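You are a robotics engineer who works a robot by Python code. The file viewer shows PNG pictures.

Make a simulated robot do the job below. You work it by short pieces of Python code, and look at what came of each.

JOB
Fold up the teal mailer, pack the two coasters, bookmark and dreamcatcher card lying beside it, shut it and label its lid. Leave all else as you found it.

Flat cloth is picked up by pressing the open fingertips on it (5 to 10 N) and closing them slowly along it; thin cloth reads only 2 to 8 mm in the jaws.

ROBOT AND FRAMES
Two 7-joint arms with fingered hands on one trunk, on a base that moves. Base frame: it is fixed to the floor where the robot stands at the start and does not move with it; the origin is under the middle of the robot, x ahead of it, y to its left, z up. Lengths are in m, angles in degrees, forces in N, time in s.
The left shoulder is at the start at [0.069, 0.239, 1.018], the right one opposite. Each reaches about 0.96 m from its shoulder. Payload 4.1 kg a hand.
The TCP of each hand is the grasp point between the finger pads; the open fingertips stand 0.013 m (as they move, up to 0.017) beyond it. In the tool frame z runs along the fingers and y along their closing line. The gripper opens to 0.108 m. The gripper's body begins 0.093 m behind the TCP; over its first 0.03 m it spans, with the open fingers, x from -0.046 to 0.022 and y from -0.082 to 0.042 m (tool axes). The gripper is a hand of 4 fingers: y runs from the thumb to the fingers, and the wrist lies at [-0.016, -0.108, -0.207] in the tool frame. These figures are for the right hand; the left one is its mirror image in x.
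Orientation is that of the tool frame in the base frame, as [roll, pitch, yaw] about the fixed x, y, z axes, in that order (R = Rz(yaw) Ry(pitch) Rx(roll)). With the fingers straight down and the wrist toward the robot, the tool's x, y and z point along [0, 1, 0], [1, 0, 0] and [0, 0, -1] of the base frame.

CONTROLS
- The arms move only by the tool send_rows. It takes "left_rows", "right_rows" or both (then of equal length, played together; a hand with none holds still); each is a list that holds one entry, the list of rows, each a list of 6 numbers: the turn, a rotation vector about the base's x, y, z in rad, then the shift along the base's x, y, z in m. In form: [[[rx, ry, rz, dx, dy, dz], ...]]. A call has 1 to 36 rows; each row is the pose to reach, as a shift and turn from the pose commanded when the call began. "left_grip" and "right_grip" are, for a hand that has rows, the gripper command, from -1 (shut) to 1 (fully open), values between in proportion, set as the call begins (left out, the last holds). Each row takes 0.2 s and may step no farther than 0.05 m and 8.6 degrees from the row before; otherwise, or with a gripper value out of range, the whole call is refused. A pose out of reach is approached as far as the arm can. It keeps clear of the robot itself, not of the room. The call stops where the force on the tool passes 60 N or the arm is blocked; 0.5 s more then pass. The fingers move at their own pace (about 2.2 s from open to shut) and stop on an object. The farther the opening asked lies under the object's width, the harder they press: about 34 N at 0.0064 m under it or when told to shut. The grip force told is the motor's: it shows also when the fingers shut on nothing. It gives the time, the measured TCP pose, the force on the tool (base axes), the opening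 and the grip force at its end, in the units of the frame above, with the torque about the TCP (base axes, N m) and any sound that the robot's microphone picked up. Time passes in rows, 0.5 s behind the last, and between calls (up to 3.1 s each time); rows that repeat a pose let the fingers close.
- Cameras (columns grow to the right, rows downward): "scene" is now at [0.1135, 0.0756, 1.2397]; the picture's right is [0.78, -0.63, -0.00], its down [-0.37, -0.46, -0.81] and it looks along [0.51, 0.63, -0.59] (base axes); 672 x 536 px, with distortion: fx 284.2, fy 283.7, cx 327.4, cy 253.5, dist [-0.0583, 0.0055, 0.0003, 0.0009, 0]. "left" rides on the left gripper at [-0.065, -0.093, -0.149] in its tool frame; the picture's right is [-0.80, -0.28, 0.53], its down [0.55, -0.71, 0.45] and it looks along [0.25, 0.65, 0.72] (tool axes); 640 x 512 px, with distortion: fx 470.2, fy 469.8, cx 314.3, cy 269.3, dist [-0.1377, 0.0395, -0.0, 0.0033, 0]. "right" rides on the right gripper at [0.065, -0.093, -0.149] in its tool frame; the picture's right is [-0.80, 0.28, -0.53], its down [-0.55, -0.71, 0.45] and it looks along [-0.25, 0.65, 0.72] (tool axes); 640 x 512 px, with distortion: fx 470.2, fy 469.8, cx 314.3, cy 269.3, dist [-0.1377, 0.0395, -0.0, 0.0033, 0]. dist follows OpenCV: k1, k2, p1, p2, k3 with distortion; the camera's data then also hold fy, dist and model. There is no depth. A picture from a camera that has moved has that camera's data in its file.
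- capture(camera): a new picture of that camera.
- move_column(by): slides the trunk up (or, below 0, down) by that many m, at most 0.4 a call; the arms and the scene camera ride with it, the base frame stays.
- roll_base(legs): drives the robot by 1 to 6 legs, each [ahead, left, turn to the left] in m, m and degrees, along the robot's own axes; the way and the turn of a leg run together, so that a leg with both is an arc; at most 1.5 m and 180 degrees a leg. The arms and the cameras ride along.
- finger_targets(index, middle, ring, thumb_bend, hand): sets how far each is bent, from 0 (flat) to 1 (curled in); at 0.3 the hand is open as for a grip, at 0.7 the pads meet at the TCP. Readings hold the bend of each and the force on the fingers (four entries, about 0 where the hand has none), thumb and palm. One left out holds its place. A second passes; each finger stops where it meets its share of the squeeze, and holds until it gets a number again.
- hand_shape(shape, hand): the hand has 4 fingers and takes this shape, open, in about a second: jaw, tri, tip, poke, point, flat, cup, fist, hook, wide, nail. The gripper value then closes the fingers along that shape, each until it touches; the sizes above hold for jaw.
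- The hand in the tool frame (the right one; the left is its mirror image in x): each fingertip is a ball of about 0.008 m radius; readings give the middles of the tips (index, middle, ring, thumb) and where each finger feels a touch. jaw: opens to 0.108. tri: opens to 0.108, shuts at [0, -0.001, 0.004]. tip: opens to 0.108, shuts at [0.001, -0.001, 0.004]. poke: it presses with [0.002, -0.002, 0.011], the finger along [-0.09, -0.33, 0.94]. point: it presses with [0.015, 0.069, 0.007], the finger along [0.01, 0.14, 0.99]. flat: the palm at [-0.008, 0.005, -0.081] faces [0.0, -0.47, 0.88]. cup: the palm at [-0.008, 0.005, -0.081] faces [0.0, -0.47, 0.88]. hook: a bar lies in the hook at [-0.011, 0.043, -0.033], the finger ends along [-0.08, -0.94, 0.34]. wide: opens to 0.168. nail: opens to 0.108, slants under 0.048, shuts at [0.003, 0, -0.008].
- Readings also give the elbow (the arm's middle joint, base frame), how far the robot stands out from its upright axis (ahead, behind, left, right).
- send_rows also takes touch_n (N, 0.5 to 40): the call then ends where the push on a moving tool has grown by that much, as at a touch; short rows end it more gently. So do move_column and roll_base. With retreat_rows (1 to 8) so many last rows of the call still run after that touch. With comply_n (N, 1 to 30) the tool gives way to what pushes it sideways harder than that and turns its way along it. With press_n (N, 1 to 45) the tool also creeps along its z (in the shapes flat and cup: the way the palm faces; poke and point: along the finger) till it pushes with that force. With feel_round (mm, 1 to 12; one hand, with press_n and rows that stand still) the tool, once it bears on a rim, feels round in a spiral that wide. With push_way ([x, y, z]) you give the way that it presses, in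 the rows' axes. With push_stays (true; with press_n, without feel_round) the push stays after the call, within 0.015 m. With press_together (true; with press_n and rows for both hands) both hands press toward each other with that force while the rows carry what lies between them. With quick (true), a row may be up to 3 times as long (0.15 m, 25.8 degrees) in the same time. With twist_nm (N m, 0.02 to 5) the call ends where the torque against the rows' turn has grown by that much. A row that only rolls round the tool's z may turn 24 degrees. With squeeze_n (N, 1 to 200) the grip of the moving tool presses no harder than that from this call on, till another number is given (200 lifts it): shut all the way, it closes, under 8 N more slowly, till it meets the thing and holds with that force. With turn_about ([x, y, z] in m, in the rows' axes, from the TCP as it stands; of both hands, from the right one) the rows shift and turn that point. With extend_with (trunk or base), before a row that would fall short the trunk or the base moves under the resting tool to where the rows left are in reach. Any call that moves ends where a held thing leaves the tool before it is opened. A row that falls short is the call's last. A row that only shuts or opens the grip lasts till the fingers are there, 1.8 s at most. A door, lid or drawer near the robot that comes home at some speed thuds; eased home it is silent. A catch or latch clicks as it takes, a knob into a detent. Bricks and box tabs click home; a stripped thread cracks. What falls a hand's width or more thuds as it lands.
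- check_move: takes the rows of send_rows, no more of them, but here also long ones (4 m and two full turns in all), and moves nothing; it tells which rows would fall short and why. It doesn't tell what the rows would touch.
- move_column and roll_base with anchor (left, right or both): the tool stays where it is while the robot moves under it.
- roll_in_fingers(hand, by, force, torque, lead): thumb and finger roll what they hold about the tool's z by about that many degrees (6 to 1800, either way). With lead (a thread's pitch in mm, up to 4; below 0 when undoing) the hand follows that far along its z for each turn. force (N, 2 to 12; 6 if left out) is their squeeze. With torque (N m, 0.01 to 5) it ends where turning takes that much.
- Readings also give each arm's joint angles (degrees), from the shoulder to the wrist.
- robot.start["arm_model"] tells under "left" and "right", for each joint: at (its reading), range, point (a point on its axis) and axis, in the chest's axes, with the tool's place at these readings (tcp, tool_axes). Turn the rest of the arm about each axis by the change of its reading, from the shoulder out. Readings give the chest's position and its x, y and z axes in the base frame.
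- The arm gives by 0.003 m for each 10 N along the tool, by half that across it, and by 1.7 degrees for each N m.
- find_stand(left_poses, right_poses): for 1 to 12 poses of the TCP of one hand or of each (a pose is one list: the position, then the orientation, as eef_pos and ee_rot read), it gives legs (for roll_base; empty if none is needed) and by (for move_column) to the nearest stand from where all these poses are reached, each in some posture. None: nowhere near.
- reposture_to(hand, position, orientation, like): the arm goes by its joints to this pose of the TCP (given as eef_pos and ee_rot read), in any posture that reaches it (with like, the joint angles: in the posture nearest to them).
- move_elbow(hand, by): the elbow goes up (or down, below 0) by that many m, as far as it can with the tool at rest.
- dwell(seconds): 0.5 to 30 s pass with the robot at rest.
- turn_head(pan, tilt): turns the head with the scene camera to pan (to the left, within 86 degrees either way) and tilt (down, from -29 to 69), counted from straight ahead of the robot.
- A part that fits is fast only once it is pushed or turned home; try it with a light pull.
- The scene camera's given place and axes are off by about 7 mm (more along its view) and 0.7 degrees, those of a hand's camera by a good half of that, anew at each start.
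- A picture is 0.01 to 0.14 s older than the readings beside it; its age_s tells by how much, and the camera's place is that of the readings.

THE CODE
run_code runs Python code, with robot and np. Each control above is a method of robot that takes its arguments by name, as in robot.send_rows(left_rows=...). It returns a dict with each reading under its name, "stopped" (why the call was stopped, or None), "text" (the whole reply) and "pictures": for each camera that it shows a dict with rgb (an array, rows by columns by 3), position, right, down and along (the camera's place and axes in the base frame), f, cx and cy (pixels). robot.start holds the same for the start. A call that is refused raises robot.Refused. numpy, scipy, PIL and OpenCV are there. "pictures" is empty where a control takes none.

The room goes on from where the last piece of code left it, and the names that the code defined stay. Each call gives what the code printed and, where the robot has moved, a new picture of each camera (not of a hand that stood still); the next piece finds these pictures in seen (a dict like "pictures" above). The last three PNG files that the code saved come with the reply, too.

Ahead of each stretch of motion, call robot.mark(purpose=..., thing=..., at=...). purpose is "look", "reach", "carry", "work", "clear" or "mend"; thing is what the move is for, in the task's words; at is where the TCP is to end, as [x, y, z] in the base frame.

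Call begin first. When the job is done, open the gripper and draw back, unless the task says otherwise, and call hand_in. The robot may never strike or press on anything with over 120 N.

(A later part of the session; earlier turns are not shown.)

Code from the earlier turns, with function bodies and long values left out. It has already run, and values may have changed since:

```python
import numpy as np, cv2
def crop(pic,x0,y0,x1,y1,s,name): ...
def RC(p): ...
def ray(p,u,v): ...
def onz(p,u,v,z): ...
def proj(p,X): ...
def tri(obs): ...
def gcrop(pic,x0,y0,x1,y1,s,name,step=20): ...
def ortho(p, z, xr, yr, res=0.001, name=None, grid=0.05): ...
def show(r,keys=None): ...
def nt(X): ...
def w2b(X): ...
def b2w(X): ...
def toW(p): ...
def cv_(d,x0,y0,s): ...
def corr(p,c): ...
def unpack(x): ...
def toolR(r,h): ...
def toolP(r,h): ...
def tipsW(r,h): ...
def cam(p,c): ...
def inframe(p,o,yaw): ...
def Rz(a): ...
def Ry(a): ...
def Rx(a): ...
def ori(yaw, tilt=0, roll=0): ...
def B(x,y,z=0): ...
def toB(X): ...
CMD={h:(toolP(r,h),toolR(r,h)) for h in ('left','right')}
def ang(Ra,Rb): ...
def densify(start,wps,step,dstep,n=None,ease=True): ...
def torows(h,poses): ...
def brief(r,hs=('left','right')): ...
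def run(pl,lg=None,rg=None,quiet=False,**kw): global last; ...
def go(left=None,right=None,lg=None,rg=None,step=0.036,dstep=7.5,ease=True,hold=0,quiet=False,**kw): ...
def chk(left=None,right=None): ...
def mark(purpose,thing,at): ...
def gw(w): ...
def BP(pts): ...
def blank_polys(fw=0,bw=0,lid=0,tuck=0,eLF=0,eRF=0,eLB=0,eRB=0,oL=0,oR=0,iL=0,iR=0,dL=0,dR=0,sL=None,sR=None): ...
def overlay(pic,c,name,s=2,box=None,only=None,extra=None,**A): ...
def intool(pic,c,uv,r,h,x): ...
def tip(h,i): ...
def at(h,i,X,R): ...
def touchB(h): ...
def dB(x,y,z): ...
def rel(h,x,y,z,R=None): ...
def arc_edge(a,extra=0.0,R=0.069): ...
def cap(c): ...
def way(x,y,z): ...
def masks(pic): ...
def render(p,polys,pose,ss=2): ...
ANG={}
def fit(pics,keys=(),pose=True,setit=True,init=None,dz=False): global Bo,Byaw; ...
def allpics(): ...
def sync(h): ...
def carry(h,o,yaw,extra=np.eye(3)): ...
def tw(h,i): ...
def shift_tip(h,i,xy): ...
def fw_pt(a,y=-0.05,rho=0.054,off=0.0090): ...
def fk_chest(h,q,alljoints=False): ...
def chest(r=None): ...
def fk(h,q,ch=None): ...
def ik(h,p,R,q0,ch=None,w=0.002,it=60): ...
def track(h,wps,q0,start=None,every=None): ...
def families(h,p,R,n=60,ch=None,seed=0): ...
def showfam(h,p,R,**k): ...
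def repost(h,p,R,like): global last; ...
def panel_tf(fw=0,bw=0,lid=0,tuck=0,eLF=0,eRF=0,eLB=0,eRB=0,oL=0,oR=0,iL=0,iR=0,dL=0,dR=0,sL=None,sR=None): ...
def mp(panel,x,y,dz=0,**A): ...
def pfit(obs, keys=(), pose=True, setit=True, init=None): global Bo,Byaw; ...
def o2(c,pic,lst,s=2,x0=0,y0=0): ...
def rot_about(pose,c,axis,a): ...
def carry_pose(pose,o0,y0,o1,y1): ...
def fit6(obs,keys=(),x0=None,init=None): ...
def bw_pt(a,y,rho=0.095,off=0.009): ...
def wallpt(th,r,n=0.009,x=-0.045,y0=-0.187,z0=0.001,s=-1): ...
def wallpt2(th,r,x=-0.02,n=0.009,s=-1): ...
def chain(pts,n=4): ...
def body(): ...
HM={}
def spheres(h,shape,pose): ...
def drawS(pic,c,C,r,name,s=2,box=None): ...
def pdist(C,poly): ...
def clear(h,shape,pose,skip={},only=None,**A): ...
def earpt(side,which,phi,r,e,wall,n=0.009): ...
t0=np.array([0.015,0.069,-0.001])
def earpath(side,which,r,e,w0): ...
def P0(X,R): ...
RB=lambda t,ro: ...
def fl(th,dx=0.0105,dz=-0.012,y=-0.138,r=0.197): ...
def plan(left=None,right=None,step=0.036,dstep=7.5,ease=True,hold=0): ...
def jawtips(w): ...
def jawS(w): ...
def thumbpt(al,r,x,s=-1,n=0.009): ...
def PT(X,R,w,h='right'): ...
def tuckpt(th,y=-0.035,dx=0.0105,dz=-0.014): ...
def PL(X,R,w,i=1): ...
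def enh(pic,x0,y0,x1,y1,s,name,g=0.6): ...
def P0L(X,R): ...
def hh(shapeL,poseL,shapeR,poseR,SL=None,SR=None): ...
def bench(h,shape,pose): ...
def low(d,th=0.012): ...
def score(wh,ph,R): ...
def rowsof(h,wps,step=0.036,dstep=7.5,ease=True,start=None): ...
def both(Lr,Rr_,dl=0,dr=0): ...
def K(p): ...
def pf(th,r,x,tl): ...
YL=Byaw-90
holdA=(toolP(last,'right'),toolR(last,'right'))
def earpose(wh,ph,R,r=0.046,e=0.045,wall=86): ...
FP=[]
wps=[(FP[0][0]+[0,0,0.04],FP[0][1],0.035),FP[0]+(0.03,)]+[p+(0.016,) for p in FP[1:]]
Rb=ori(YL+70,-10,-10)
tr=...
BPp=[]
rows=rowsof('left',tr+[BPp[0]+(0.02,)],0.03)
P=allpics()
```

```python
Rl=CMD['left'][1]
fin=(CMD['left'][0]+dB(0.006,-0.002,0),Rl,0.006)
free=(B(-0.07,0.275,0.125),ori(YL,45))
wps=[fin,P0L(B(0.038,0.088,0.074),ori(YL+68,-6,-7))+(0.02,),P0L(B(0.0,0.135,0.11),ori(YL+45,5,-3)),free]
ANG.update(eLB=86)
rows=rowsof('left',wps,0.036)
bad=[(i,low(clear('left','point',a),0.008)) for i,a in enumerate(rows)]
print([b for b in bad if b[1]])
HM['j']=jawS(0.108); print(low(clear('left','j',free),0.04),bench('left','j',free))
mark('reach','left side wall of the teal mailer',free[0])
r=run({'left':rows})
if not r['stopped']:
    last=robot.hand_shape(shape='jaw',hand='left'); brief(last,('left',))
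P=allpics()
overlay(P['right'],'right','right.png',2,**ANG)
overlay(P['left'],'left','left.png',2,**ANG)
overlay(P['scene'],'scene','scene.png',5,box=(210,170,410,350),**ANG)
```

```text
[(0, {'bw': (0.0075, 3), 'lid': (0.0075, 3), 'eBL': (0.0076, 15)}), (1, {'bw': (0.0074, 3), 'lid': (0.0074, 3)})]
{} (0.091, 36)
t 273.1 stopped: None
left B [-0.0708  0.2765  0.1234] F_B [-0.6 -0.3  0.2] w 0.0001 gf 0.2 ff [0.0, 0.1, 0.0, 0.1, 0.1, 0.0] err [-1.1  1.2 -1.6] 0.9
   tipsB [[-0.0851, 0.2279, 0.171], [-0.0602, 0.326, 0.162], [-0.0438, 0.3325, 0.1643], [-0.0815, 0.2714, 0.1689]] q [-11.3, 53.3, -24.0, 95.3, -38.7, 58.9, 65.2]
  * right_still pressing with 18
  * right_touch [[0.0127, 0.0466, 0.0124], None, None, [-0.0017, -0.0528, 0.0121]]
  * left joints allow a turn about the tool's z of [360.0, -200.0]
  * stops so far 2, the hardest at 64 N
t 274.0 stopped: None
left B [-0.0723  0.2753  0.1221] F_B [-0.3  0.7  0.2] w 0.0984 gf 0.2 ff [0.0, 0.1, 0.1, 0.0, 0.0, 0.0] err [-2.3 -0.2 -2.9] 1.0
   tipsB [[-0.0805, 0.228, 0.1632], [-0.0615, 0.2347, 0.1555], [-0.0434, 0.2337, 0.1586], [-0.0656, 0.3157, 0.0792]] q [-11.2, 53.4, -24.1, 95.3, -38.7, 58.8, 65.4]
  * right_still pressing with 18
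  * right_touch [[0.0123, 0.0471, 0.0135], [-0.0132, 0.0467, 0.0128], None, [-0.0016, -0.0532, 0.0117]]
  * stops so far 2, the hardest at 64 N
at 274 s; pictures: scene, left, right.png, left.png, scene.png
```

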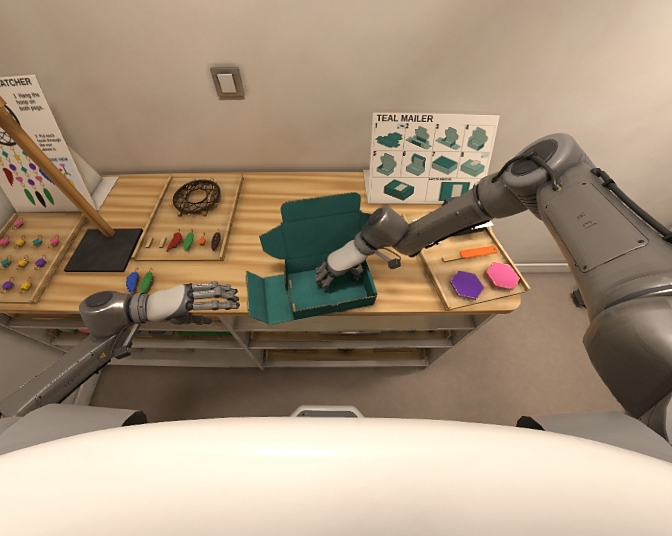

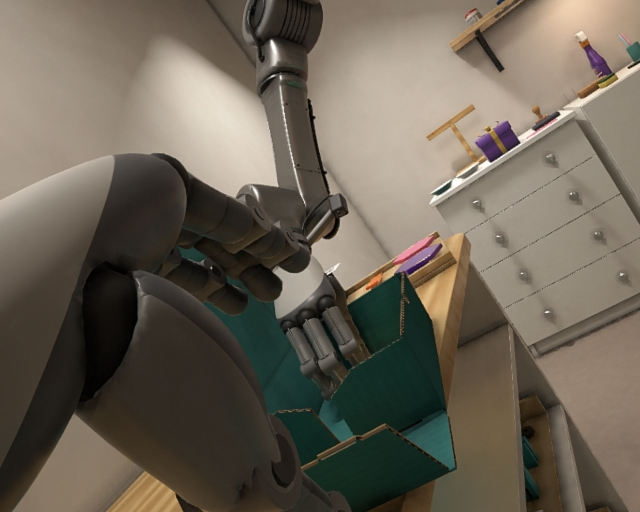

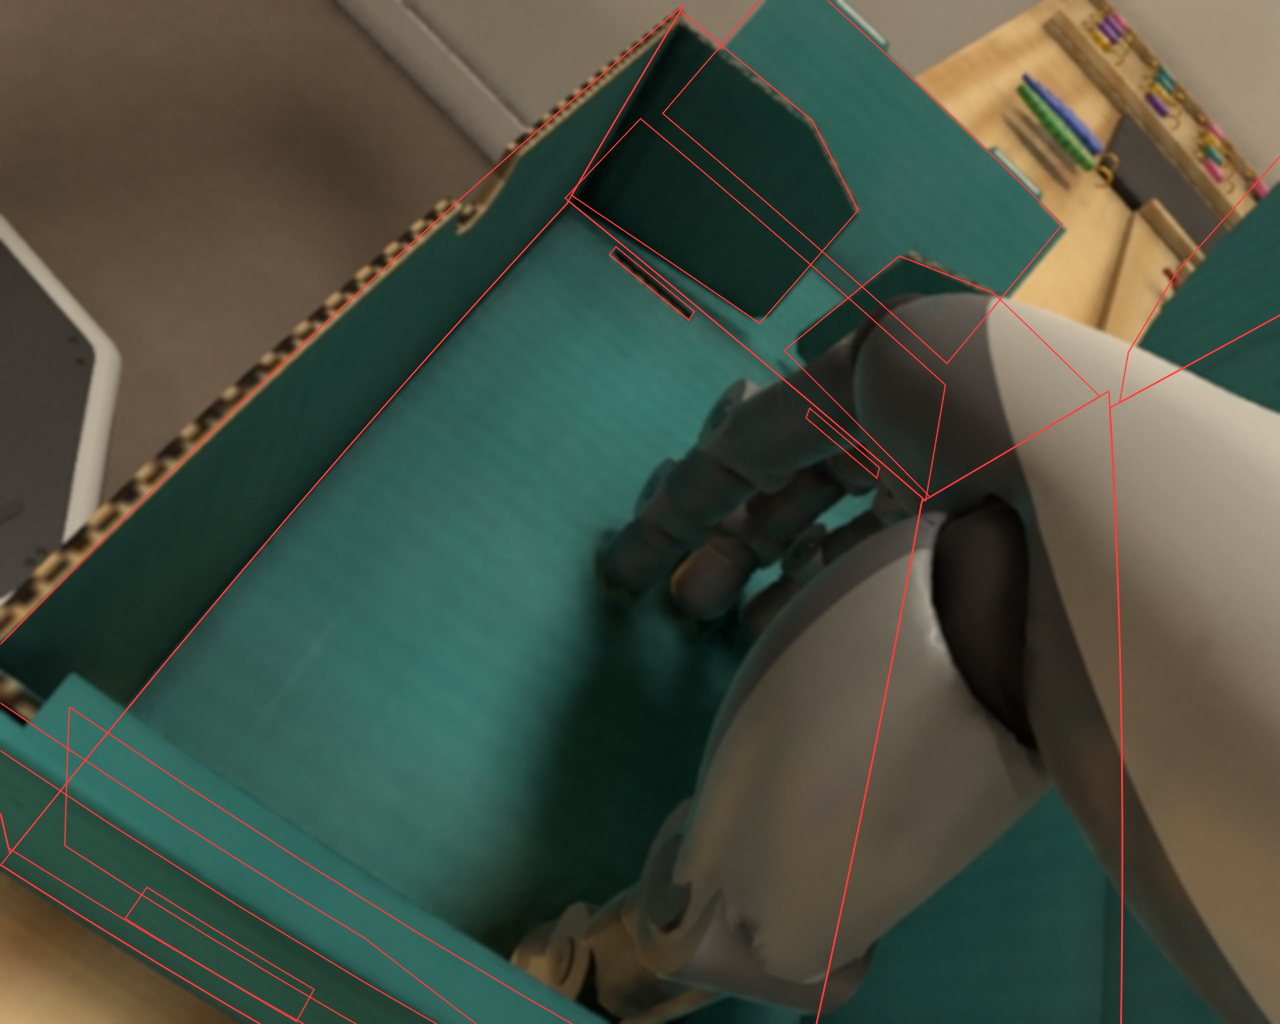

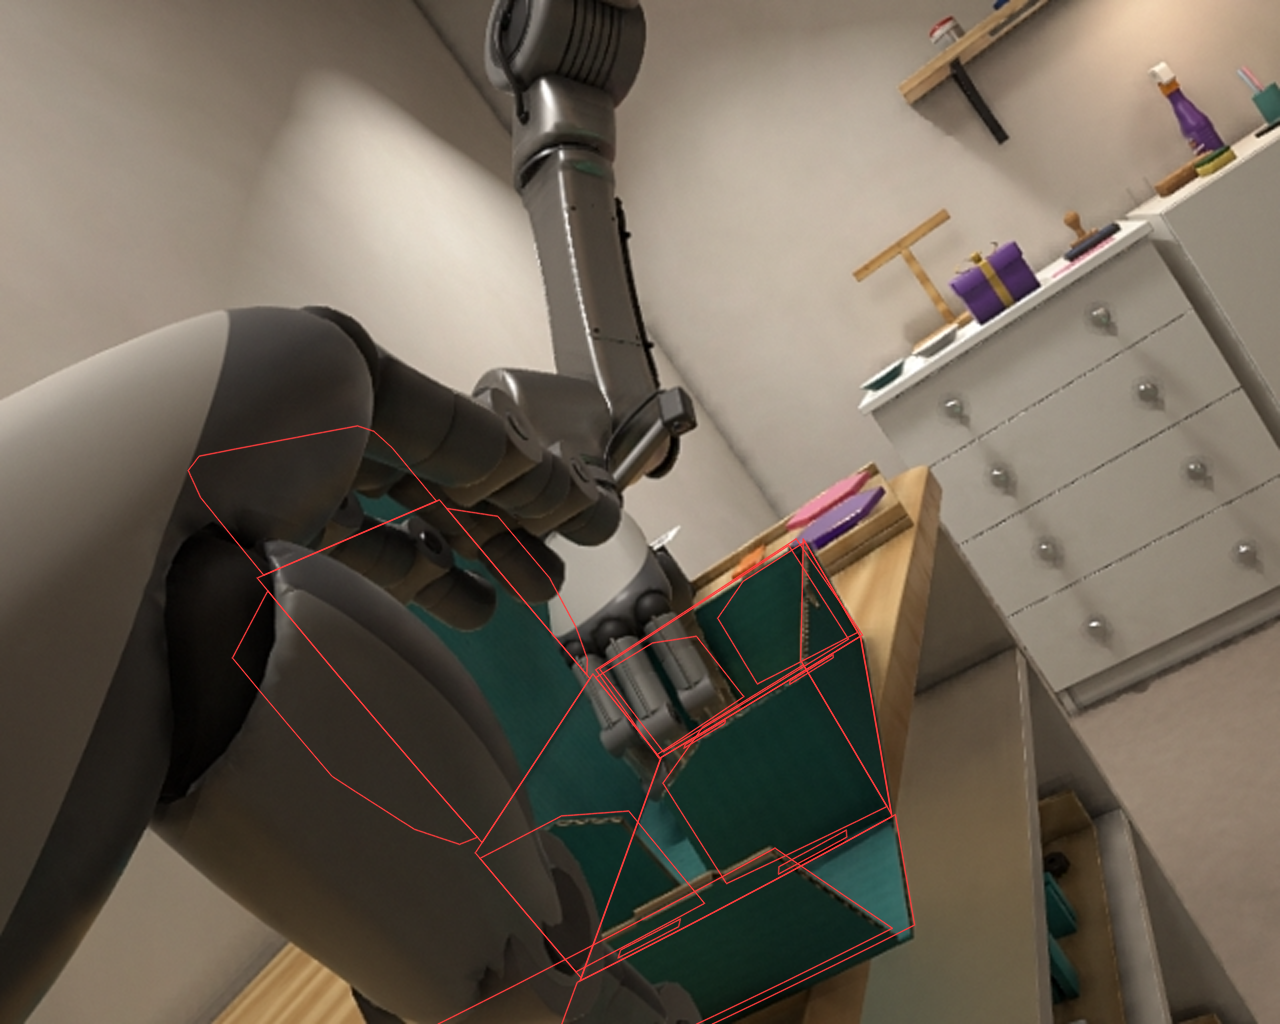

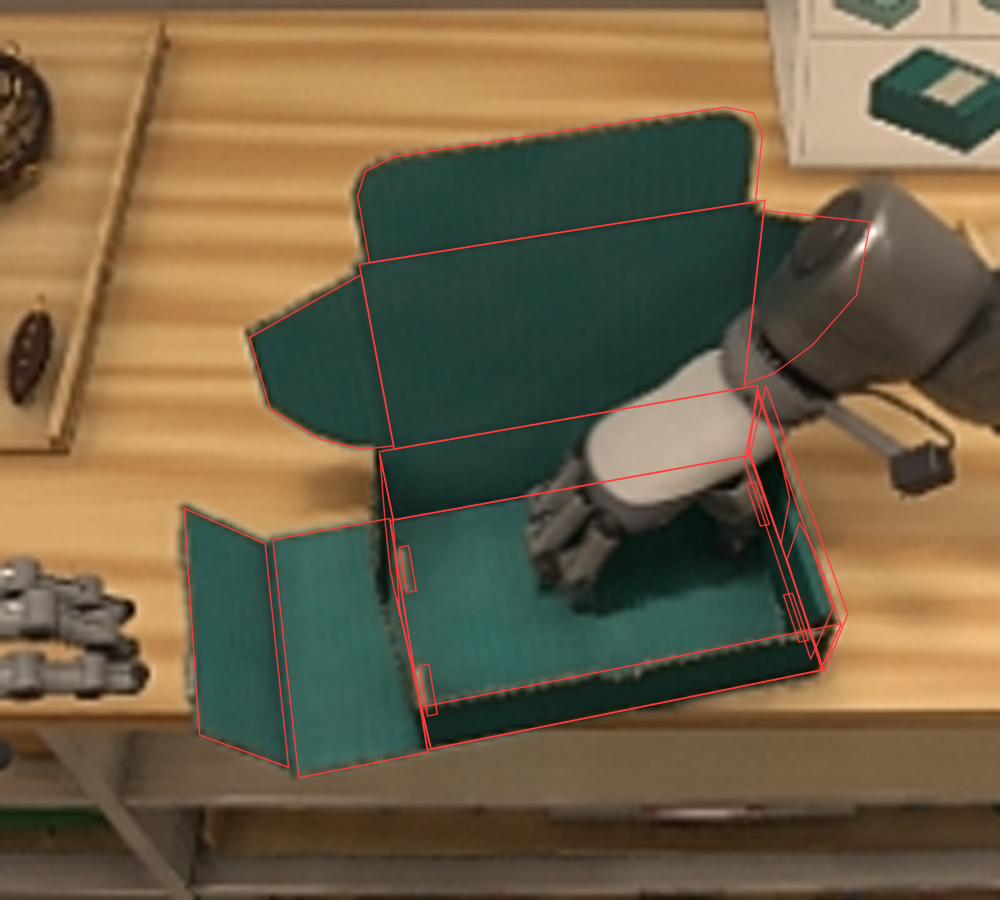

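```python
ANG.update(eLB=83)
HM['j']=jawS(0.108)
T=lambda X,tl,w=0.108: PT(X,ori(YL,tl),w,'left')
wps=[T(B(-0.06,0.255,-0.008),66),T(B(-0.059,0.215,-0.024),68),T(B(-0.057,0.172,-0.022),68)+(0.025,)]
seq=[(8,0.056,-0.056,68),(22,0.053,-0.05,66),(40,0.048,-0.036,63),(58,0.042,-0.022,60),(74,0.037,-0.012,57),(86,0.035,-0.008,55)]
wps+=[T(thumbpt(al,r_,x,1),tl)+(0.013,) for al,r_,x,tl in seq]
for w_,al in zip(wps,[0,0,0]+[s[0] for s in seq]): print(al,toB(w_[0]).round(3),bench('left','j',w_),low(clear('left','j',w_[:2],oL=al),0.015),hh('j',w_,'hold',holdA))
print('inner tip to right hand',[round(float(np.min(np.linalg.norm(spheres('right','hold',holdA)[0]-B(*mp('iL',x,0.2595,oL=88,iL=il,sL=min(il,110))),axis=1)-spheres('right','hold',holdA)[1])),3) for il in (58,90,120) for x in (0,0.03)])
chk(left=wps)
```

```text
0 [-0.067  0.232  0.049] (0.033, 36) {} (0.179, 12, 7)
0 [-0.066  0.194  0.033] (0.023, 36) {} (0.142, 24, 7)
0 [-0.064  0.151  0.035] (0.012, 36) {'oL': (0.0033, 39), 'iL': (0.0033, 41)} (0.101, 24, 7)
8 [-0.063  0.149  0.057] (0.01, 36) {'oL': (-0.0073, 38), 'iL': (-0.0049, 39)} (0.105, 24, 7)
22 [-0.057  0.143  0.069] (0.009, 36) {'oL': (-0.0041, 38), 'iL': (-0.0011, 39)} (0.102, 24, 9)
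40 [-0.043  0.13   0.08 ] (0.017, 36) {'oL': (0.0001, 39), 'iL': (0.0041, 41)} (0.089, 12, 10)
58 [-0.029  0.115  0.086] (0.024, 36) {'oL': (0.0003, 36), 'iL': (0.0112, 41)} (0.073, 12, 10)
74 [-0.019  0.101  0.087] (0.026, 36) {'eFL': (0.0084, 36), 'eBL': (0.014, 36), 'oL': (0.0001, 36), 'iL': (0.0128, 25)} (0.056, 12, 48)
86 [-0.015  0.091  0.087] (0.027, 36) {'eFL': (0.0008, 36), 'eBL': (0.0072, 36), 'oL': (0.0, 36), 'iL': (0.0119, 0)} (0.045, 12, 48)
inner tip to right hand [0.044, 0.04, 0.015, 0.011, 0.023, 0.02]
every row is in reach
left fingertips at the last pose, as now bent (base frame): [[0.257, 0.643, 0.932], [0.273, 0.654, 0.931], [0.287, 0.666, 0.933], [0.228, 0.711, 0.834]]
at 274 s; pictures: scene
```

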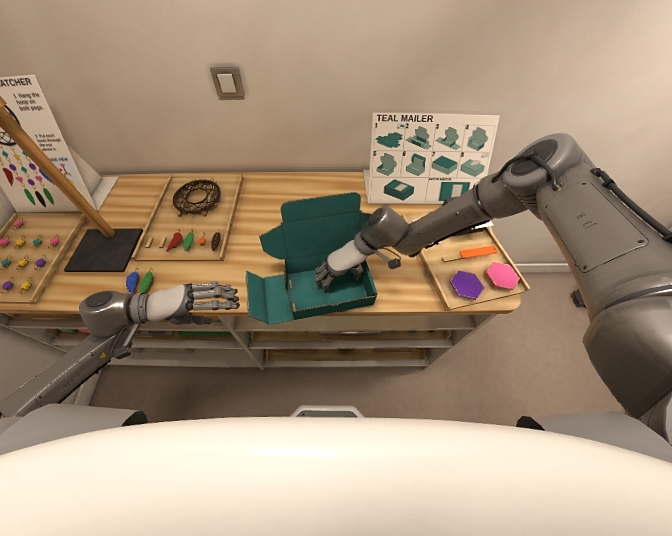

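```python
mark('work','left side wall of the teal mailer',wps[-1][0])
r=go(left=wps,lg=1,step=0.033)
print(touchB('left'))
P=allpics()
overlay(P['right'],'right','right.png',2,**{**ANG,'oL':86,'eLF':88,'eLB':88})
overlay(P['left'],'left','left.png',2,**{**ANG,'oL':86,'eLF':88,'eLB':88})
```

```text
t 277.8 stopped: None
left B [-0.0175  0.0942  0.0832] F_B [-1.4  2.2 -1.1] w 0.1011 gf 0.0 ff [0.0, 0.0, 0.1, 0.1, 2.6, 0.0] err [-3.   2.1 -3.5] 1.5
   tipsB [[-0.0257, 0.056, 0.1304], [-0.0063, 0.0548, 0.1308], [0.0114, 0.0573, 0.1331], [-0.0111, 0.1297, 0.0334]] q [5.4, 32.3, -35.5, 80.3, -40.1, 53.6, 62.3]
  * left_touch [None, None, None, [0.0067, -0.0559, 0.0063]]
  * right_still pressing with 18
  * right_touch [[0.0118, 0.0478, 0.0123], [-0.0121, 0.0476, 0.0126], None, [-0.0017, -0.0532, 0.0116]]
  * left joints allow a turn about the tool's z of [240.0, -210.0]
  * stops so far 2, the hardest at 64 N
[None, None, None, [-0.0115, 0.1222, 0.0344]]
at 278 s; pictures: scene, left, right.png, left.png
```

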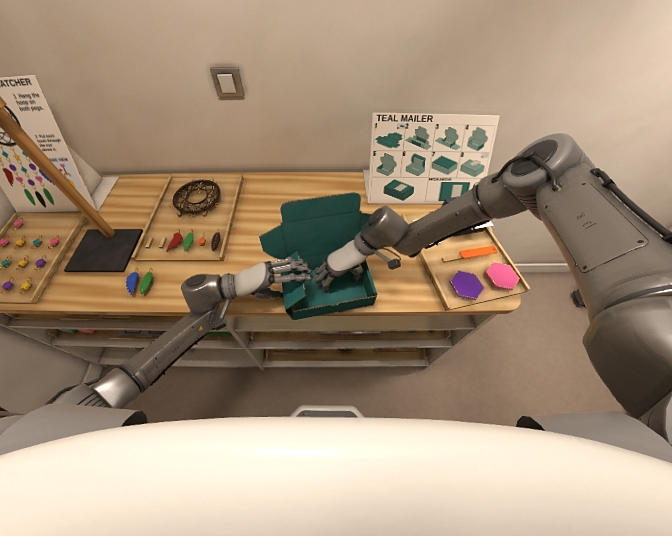

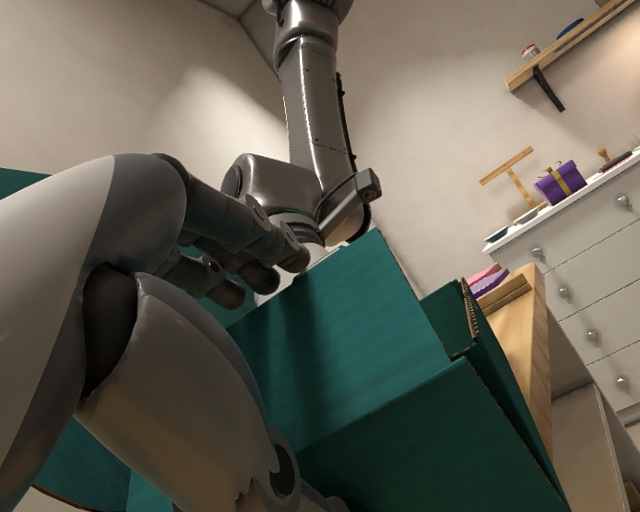

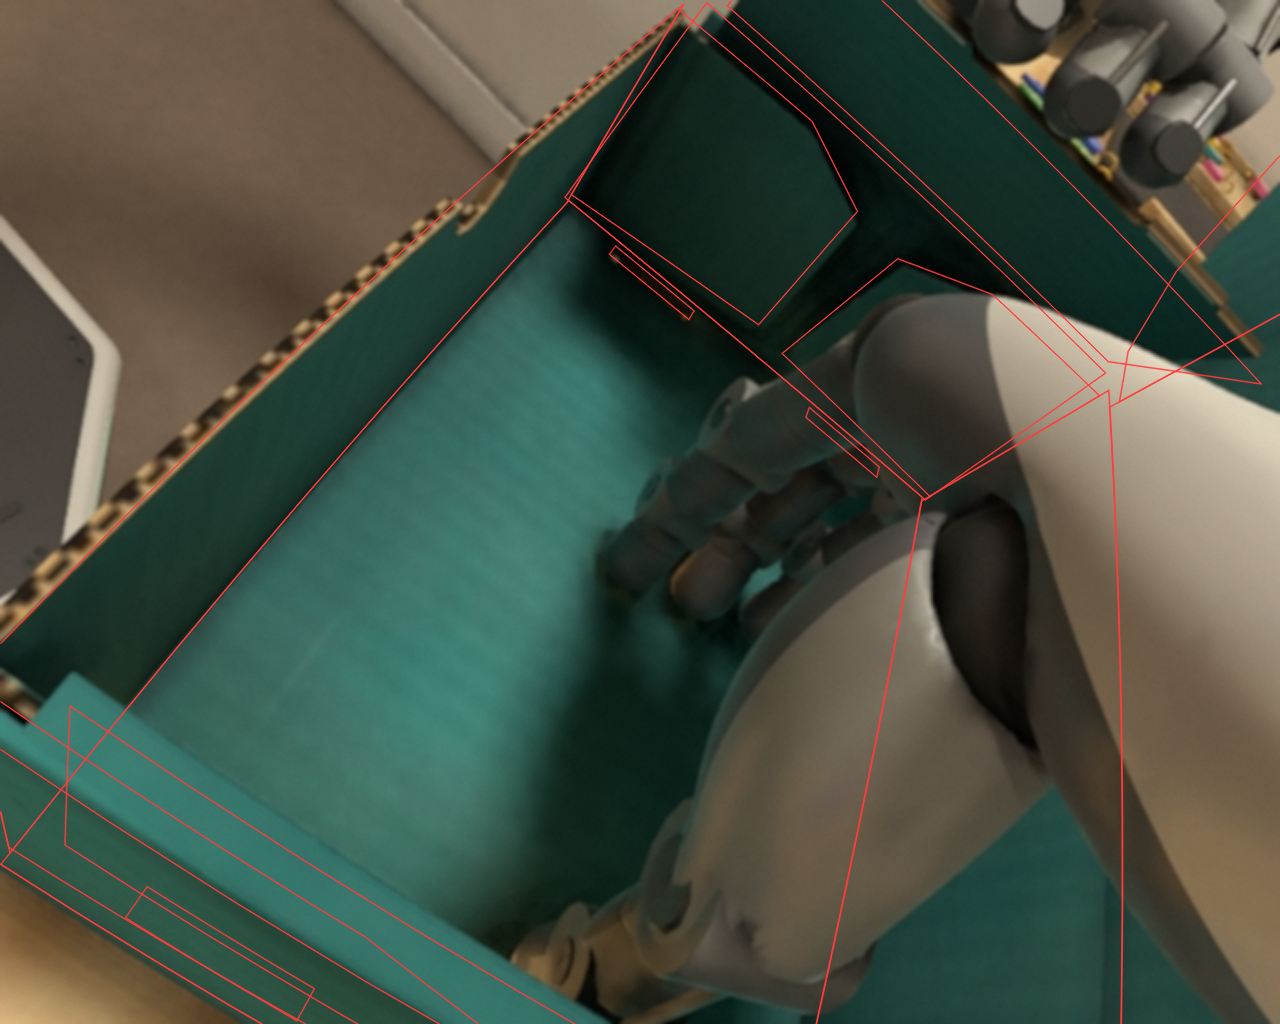

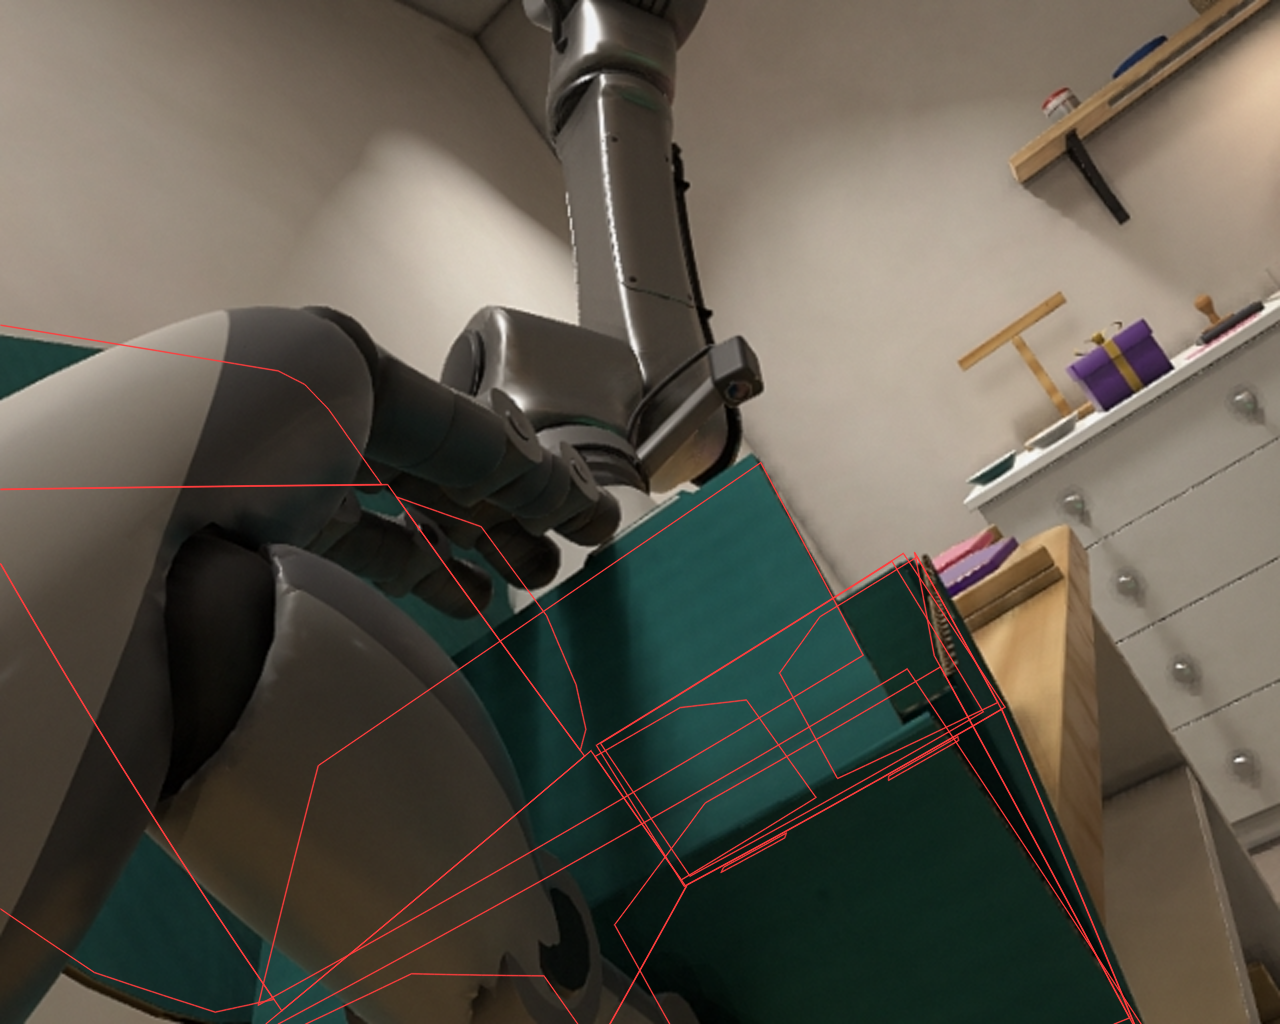

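```python
EL=np.array([-0.003,0.0050,-0.002])
def TL(x,y,z,tl,w): return PT(B(*(np.array([x,y,z])-EL)),ori(YL,tl),w,'left')
r=go(left=[TL(-0.007,0.124,0.039,63,0.108)],step=0.006,dstep=3)
print(touchB('left'))
P=allpics()
overlay(P['right'],'right','right.png',2,**{**ANG,'oL':88,'eLF':88,'eLB':88})
```

```text
t 281.5 stopped: None
left B [-0.0114  0.0952  0.0911] F_B [-0.5  3.2 -1.1] w 0.101 gf 0.1 ff [0.0, 0.1, 0.0, 0.1, 2.5, 0.0] err [-0.7  1.5 -5.4] 1.6
   tipsB [[-0.0197, 0.0639, 0.1431], [-0.0003, 0.0627, 0.1437], [0.0175, 0.0654, 0.1455], [-0.0049, 0.1235, 0.0368]] q [5.1, 29.0, -33.3, 75.8, -34.9, 60.9, 57.2]
  * left_touch [None, None, None, [0.0072, -0.0578, 0.007]]
  * right_still pressing with 18
  * right_touch [[0.0113, 0.0478, 0.013], [-0.0116, 0.0473, 0.0131], None, [-0.002, -0.053, 0.0117]]
  * left joints allow a turn about the tool's z of [360.0, -220.0]
  * stops so far 2, the hardest at 64 N
[None, None, None, [-0.0049, 0.1165, 0.0368]]
at 282 s; pictures: scene, left, right.png
```

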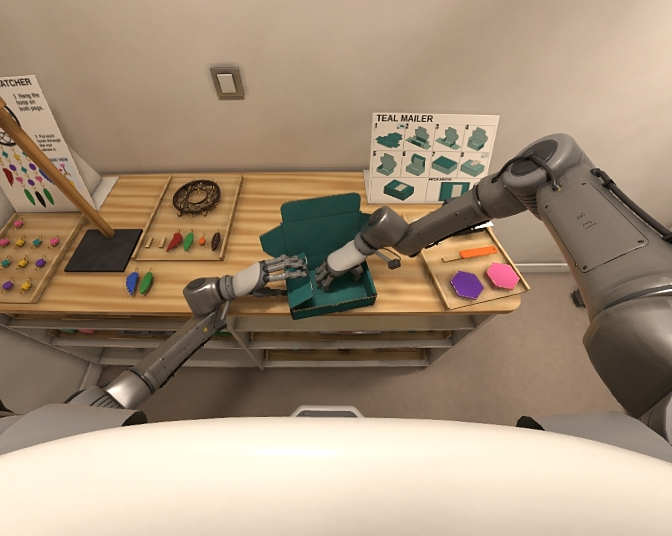

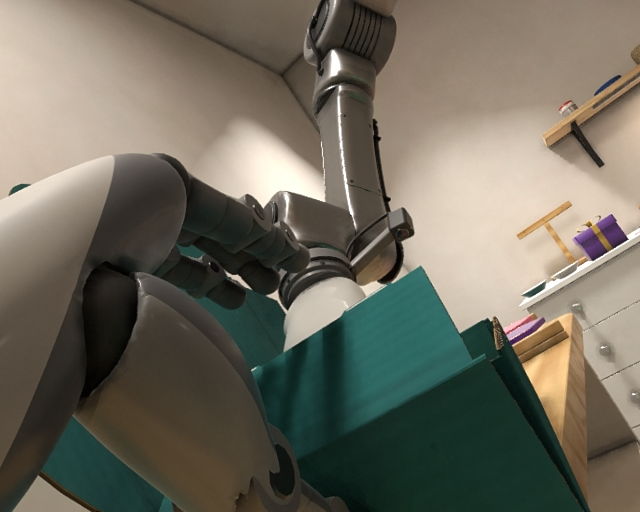

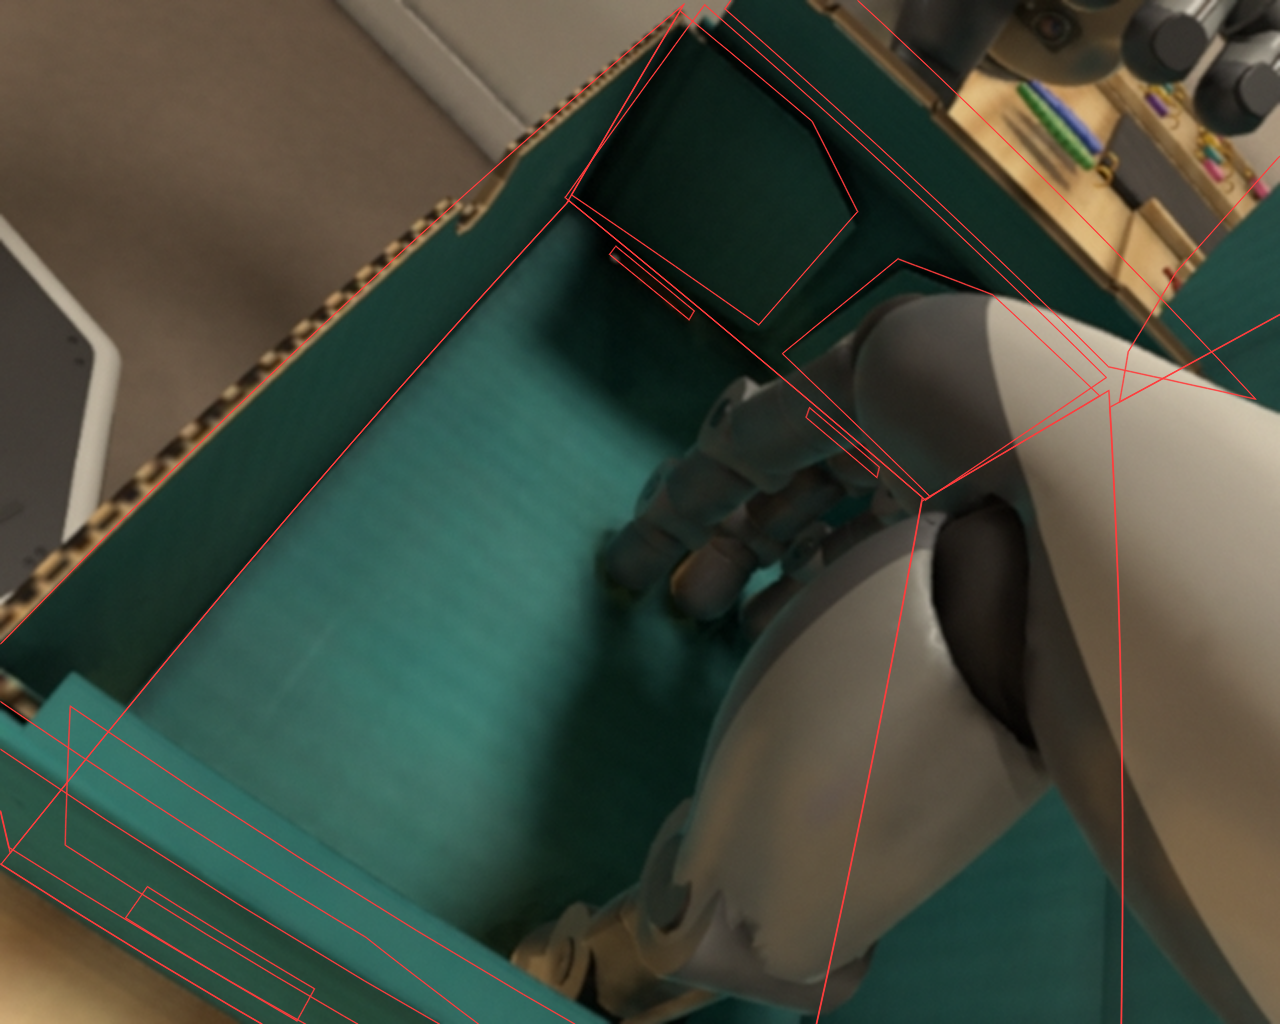

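```python
EL=np.array([0.0,0.004,-0.003])
tg=TL(-0.006,0.124,0.038,56,0.052)
rows=[CMD['left']]*2+densify(CMD['left'],[tg],0.01,3,5,False)+[tg]
r=run({'left':rows},lg=gw(0.052),squeeze_n=6)
print(touchB('left'))
P=allpics()
overlay(P['right'],'right','right.png',2,**{**ANG,'oL':88,'eLF':88,'eLB':88,'iL':75})
```

```text
t 290.9 stopped: None
left B [-0.0104  0.108   0.069 ] F_B [ 0.3 -0.1 -0.2] w 0.0519 gf 0.1 ff [0.4, 0.1, 0.0, 0.0, 0.4, 0.0] err [-1.8  1.3 -3.8] 1.2
   tipsB [[-0.0184, 0.0857, 0.0942], [-0.0, 0.0842, 0.0958], [0.0164, 0.0882, 0.0949], [-0.0072, 0.1252, 0.0399]] q [5.8, 31.7, -34.9, 75.6, -37.8, 58.2, 58.8]
  * left_touch [[-0.009, 0.0299, 0.0105], None, None, [0.0039, -0.0292, 0.0085]]
  * right_still pressing with 18
  * right_touch [[0.0133, 0.0468, 0.0131], [-0.0127, 0.0476, 0.013], None, [-0.0021, -0.0539, 0.0123]]
  * left joints allow a turn about the tool's z of [240.0, -210.0]
  * stops so far 2, the hardest at 64 N
[[-0.0193, 0.0822, 0.0875], None, None, [-0.0066, 0.1178, 0.0402]]
at 291 s; pictures: scene, left, right.png
```

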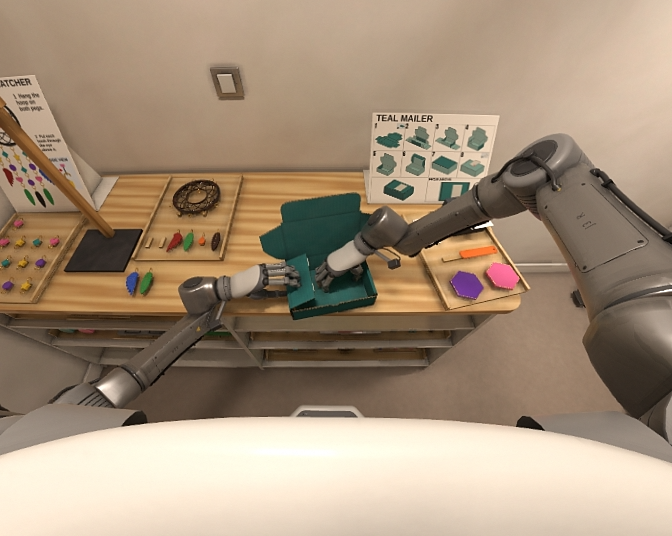

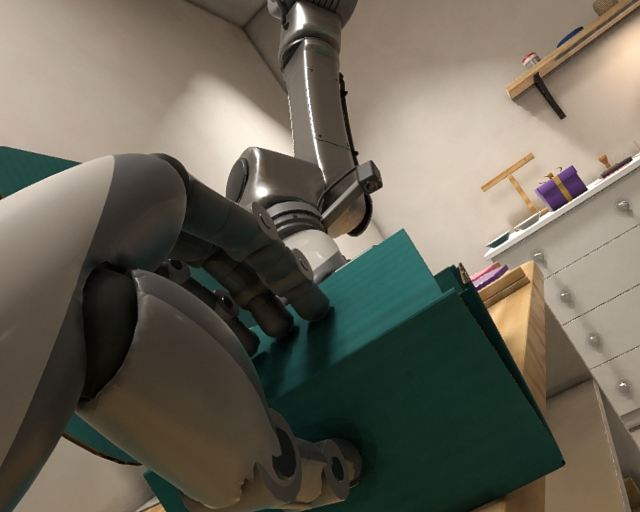

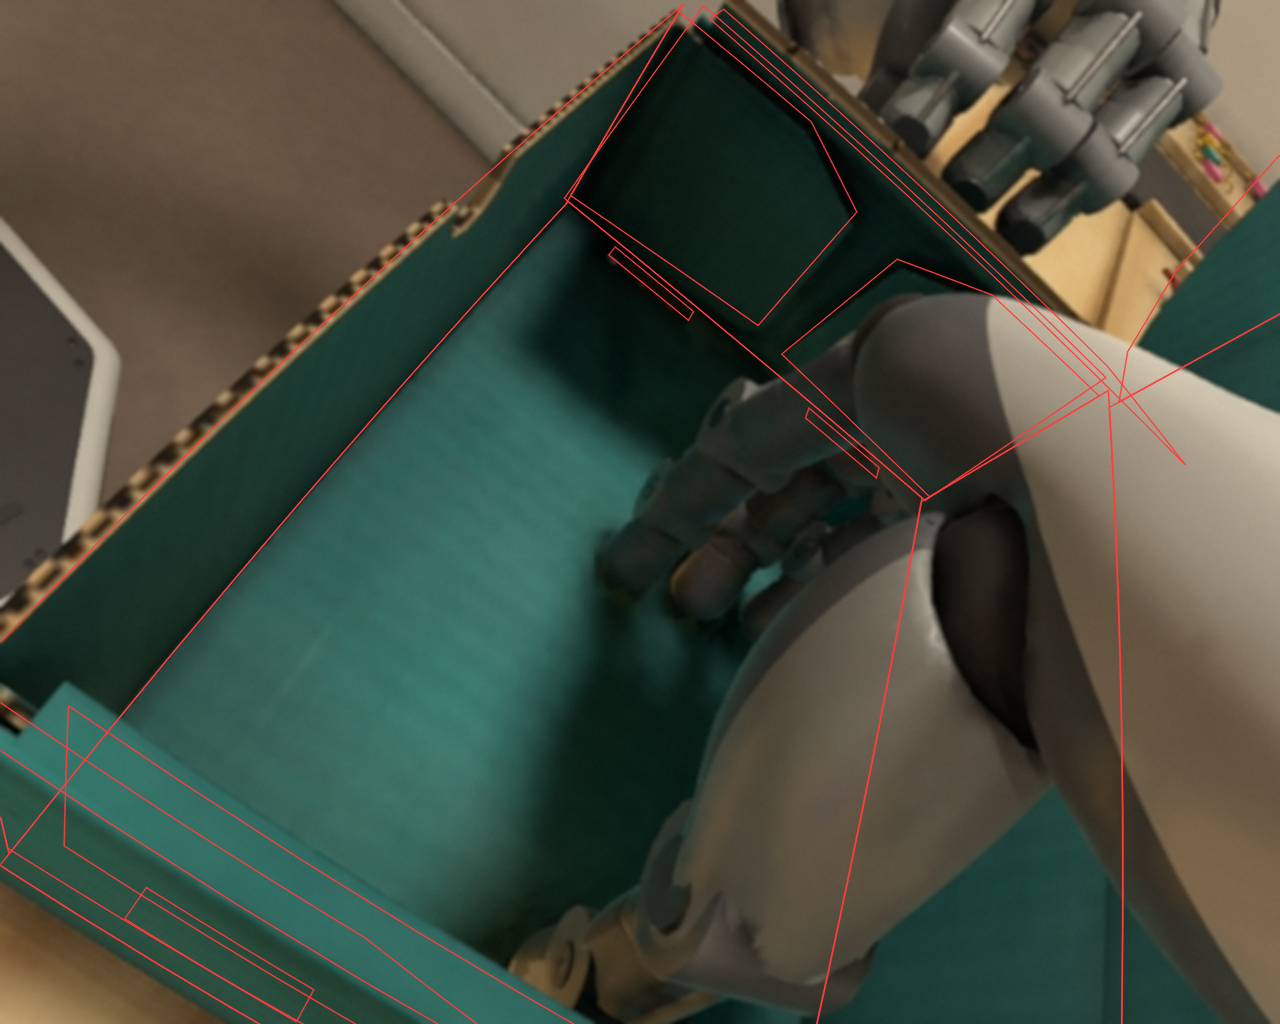

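```python
EL=np.array([-0.001,0.005,-0.001]); a=TL(-0.006,0.1232,0.038,44,0.052)
EL=np.array([-0.001,0.004,-0.001]); b=TL(-0.006,0.1232,0.036,30,0.052)
EL=np.array([-0.001,0.003,-0.001]); c_=TL(-0.006,0.1232,0.035,17,0.052)
HM['j']=jawS(0.052)
for w_ in (a,b,c_): print(toB(w_[0]).round(3),hh('j',w_,'hold',holdA),low(clear('left','j',w_,only=('lid','dL','bw','fw')),0.02))
r=go(left=[a,b,c_],step=0.005,dstep=5,touch_n=8)
print(touchB('left'))
P=allpics()
overlay(P['right'],'right','right.png',2,**{**ANG,'oL':88,'eLF':88,'eLB':88,'iL':120,'sL':110})
```

```text
[-0.008  0.098  0.067] (0.036, 12, 19) {}
[-0.008  0.093  0.06 ] (0.025, 12, 19) {}
[-0.008  0.09   0.052] (0.016, 27, 31) {}
t 293.2 stopped: None
left B [-0.0087  0.0907  0.0494] F_B [-0.5 -1.1  1.7] w 0.0524 gf 0.0 ff [0.2, 1.5, 0.0, 0.0, 0.1, 0.1] err [-1.   0.9 -2.8] 0.9
   tipsB [[-0.018, 0.0563, 0.0556], [0.001, 0.0568, 0.056], [0.0187, 0.0579, 0.0578], [-0.0055, 0.1224, 0.0375]] q [28.9, 49.0, -62.9, 91.8, -74.3, 28.0, 112.0]
  * left_touch [[-0.0087, 0.0292, 0.0088], [0.0108, 0.0324, 0.0131], None, None]
  * right_still pressing with 18
  * right_touch [[0.0129, 0.0473, 0.0138], [-0.013, 0.0474, 0.013], None, [-0.0021, -0.0538, 0.012]]
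  * left joints allow a turn about the tool's z of [270.0, -10.0]
  * stops so far 2, the hardest at 64 N
[[-0.0172, 0.0602, 0.0491], [0.0023, 0.056, 0.0458], None, None]
at 293 s; pictures: scene, left, right.png
```

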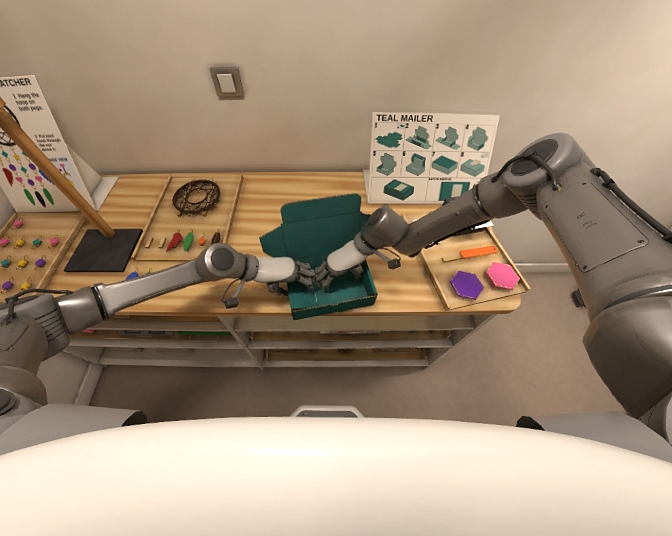

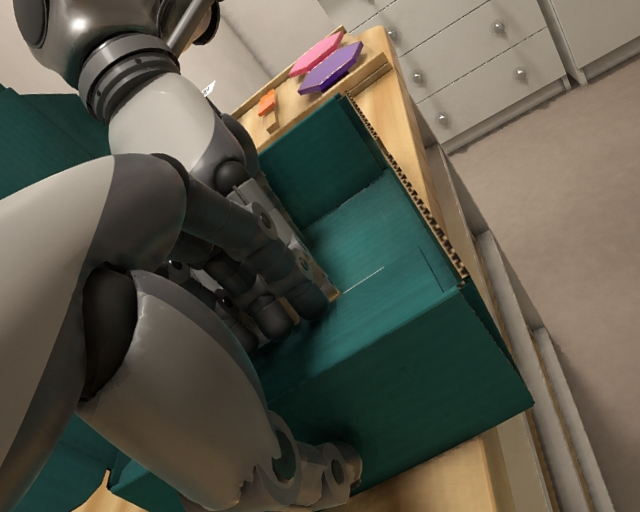

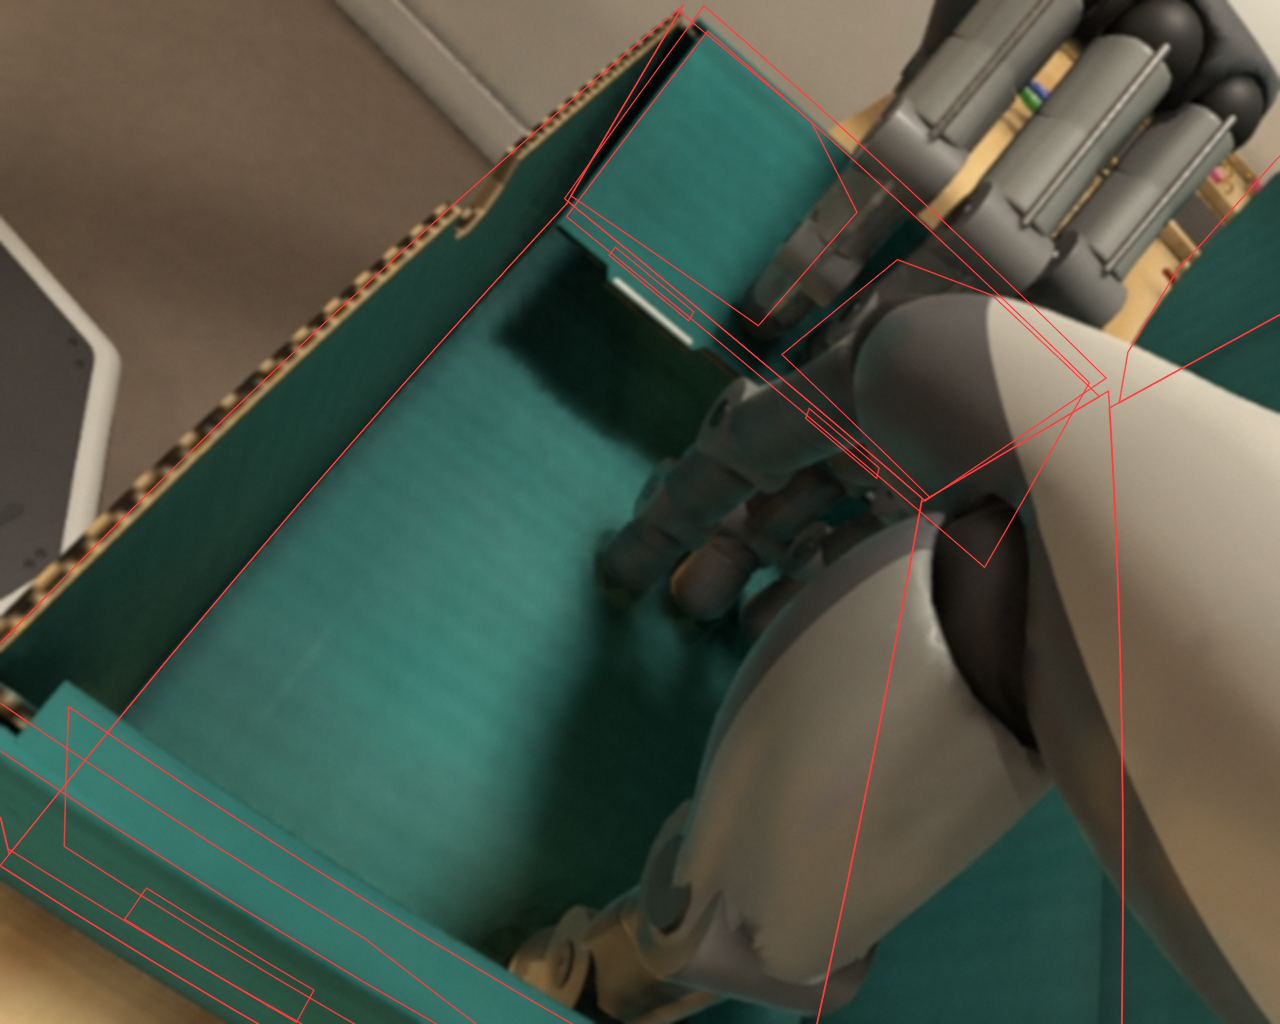

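```python
EL=np.array([-0.001,0.001,0.0]); a=TL(-0.006,0.1232,0.033,9,0.034)
b=TL(-0.006,0.1232,0.025,3,0.034); c_=TL(-0.006,0.1232,0.0165,0,0.034)
HM['j']=jawS(0.034)
for w_ in (a,b,c_): print(toB(w_[0]).round(4),hh('j',w_,'hold',holdA),low(clear('left','j',w_,only=('lid','dL','bw','fw','base')),0.02))
c2=robot.check_move(left_rows=[torows('left',rowsof('left',[a,b,c_],0.01,5))])['text']; print(c2)
if 'every row is in reach' in c2:
    r=go(left=[a,b,c_],lg=gw(0.034),step=0.005,dstep=3,touch_n=8,squeeze_n=9)
    print(touchB('left'))
    P=allpics()
    overlay(P['right'],'right','right.png',2,**{**ANG,'oL':89,'eLF':88,'eLB':88,'iL':155,'sL':125})
```

```text
[-0.0065  0.0981  0.0427] (0.026, 29, 31) {}
[-0.0065  0.0972  0.0322] (0.019, 30, 31) {'base': (0.0156, 0)}
[-0.0065  0.0968  0.0223] (0.014, 31, 31) {'base': (0.0045, 0)}
every row is in reach
left fingertips at the last pose, as now bent (base frame): [[0.258, 0.656, 0.815], [0.274, 0.667, 0.815], [0.288, 0.677, 0.818], [0.228, 0.718, 0.817]]
t 294.6 stopped: stopped in row 5 (left hand): the held thing left the tool; the commanded pose is now the measured one
left B [-0.0083  0.0977  0.0419] F_B [ 0.3 -0.5  0.2] w 0.0411 gf 4.8 ff [1.9, 0.6, 0.2, 0.0, 1.6, 0.0] err [ 0.1 -0.1  0. ] 0.0
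   tipsB [[-0.0168, 0.0685, 0.0427], [0.0016, 0.0677, 0.0433], [0.0188, 0.0699, 0.0464], [-0.007, 0.1218, 0.0352]] q [35.4, 50.4, -69.3, 92.4, -82.6, 27.6, 124.5]
  * left_touch [[-0.009, 0.0238, 0.0085], [0.0094, 0.0252, 0.0082], None, [0.0013, -0.0185, 0.0043]]
  * right_still pressing with 18
  * right_touch [[0.0126, 0.0471, 0.0134], None, None, [-0.0015, -0.0537, 0.0127]]
  * left joints allow a turn about the tool's z of [280.0, -10.0]
  * stops so far 2, the hardest at 64 N
  * stopped in row 5 (left hand) the held thing left the tool; the commanded pose is now the measured one
[[-0.0172, 0.0728, 0.0376], [0.0012, 0.0716, 0.0381], None, [-0.0072, 0.1152, 0.0345]]
at 295 s; pictures: scene, left, right.png
```

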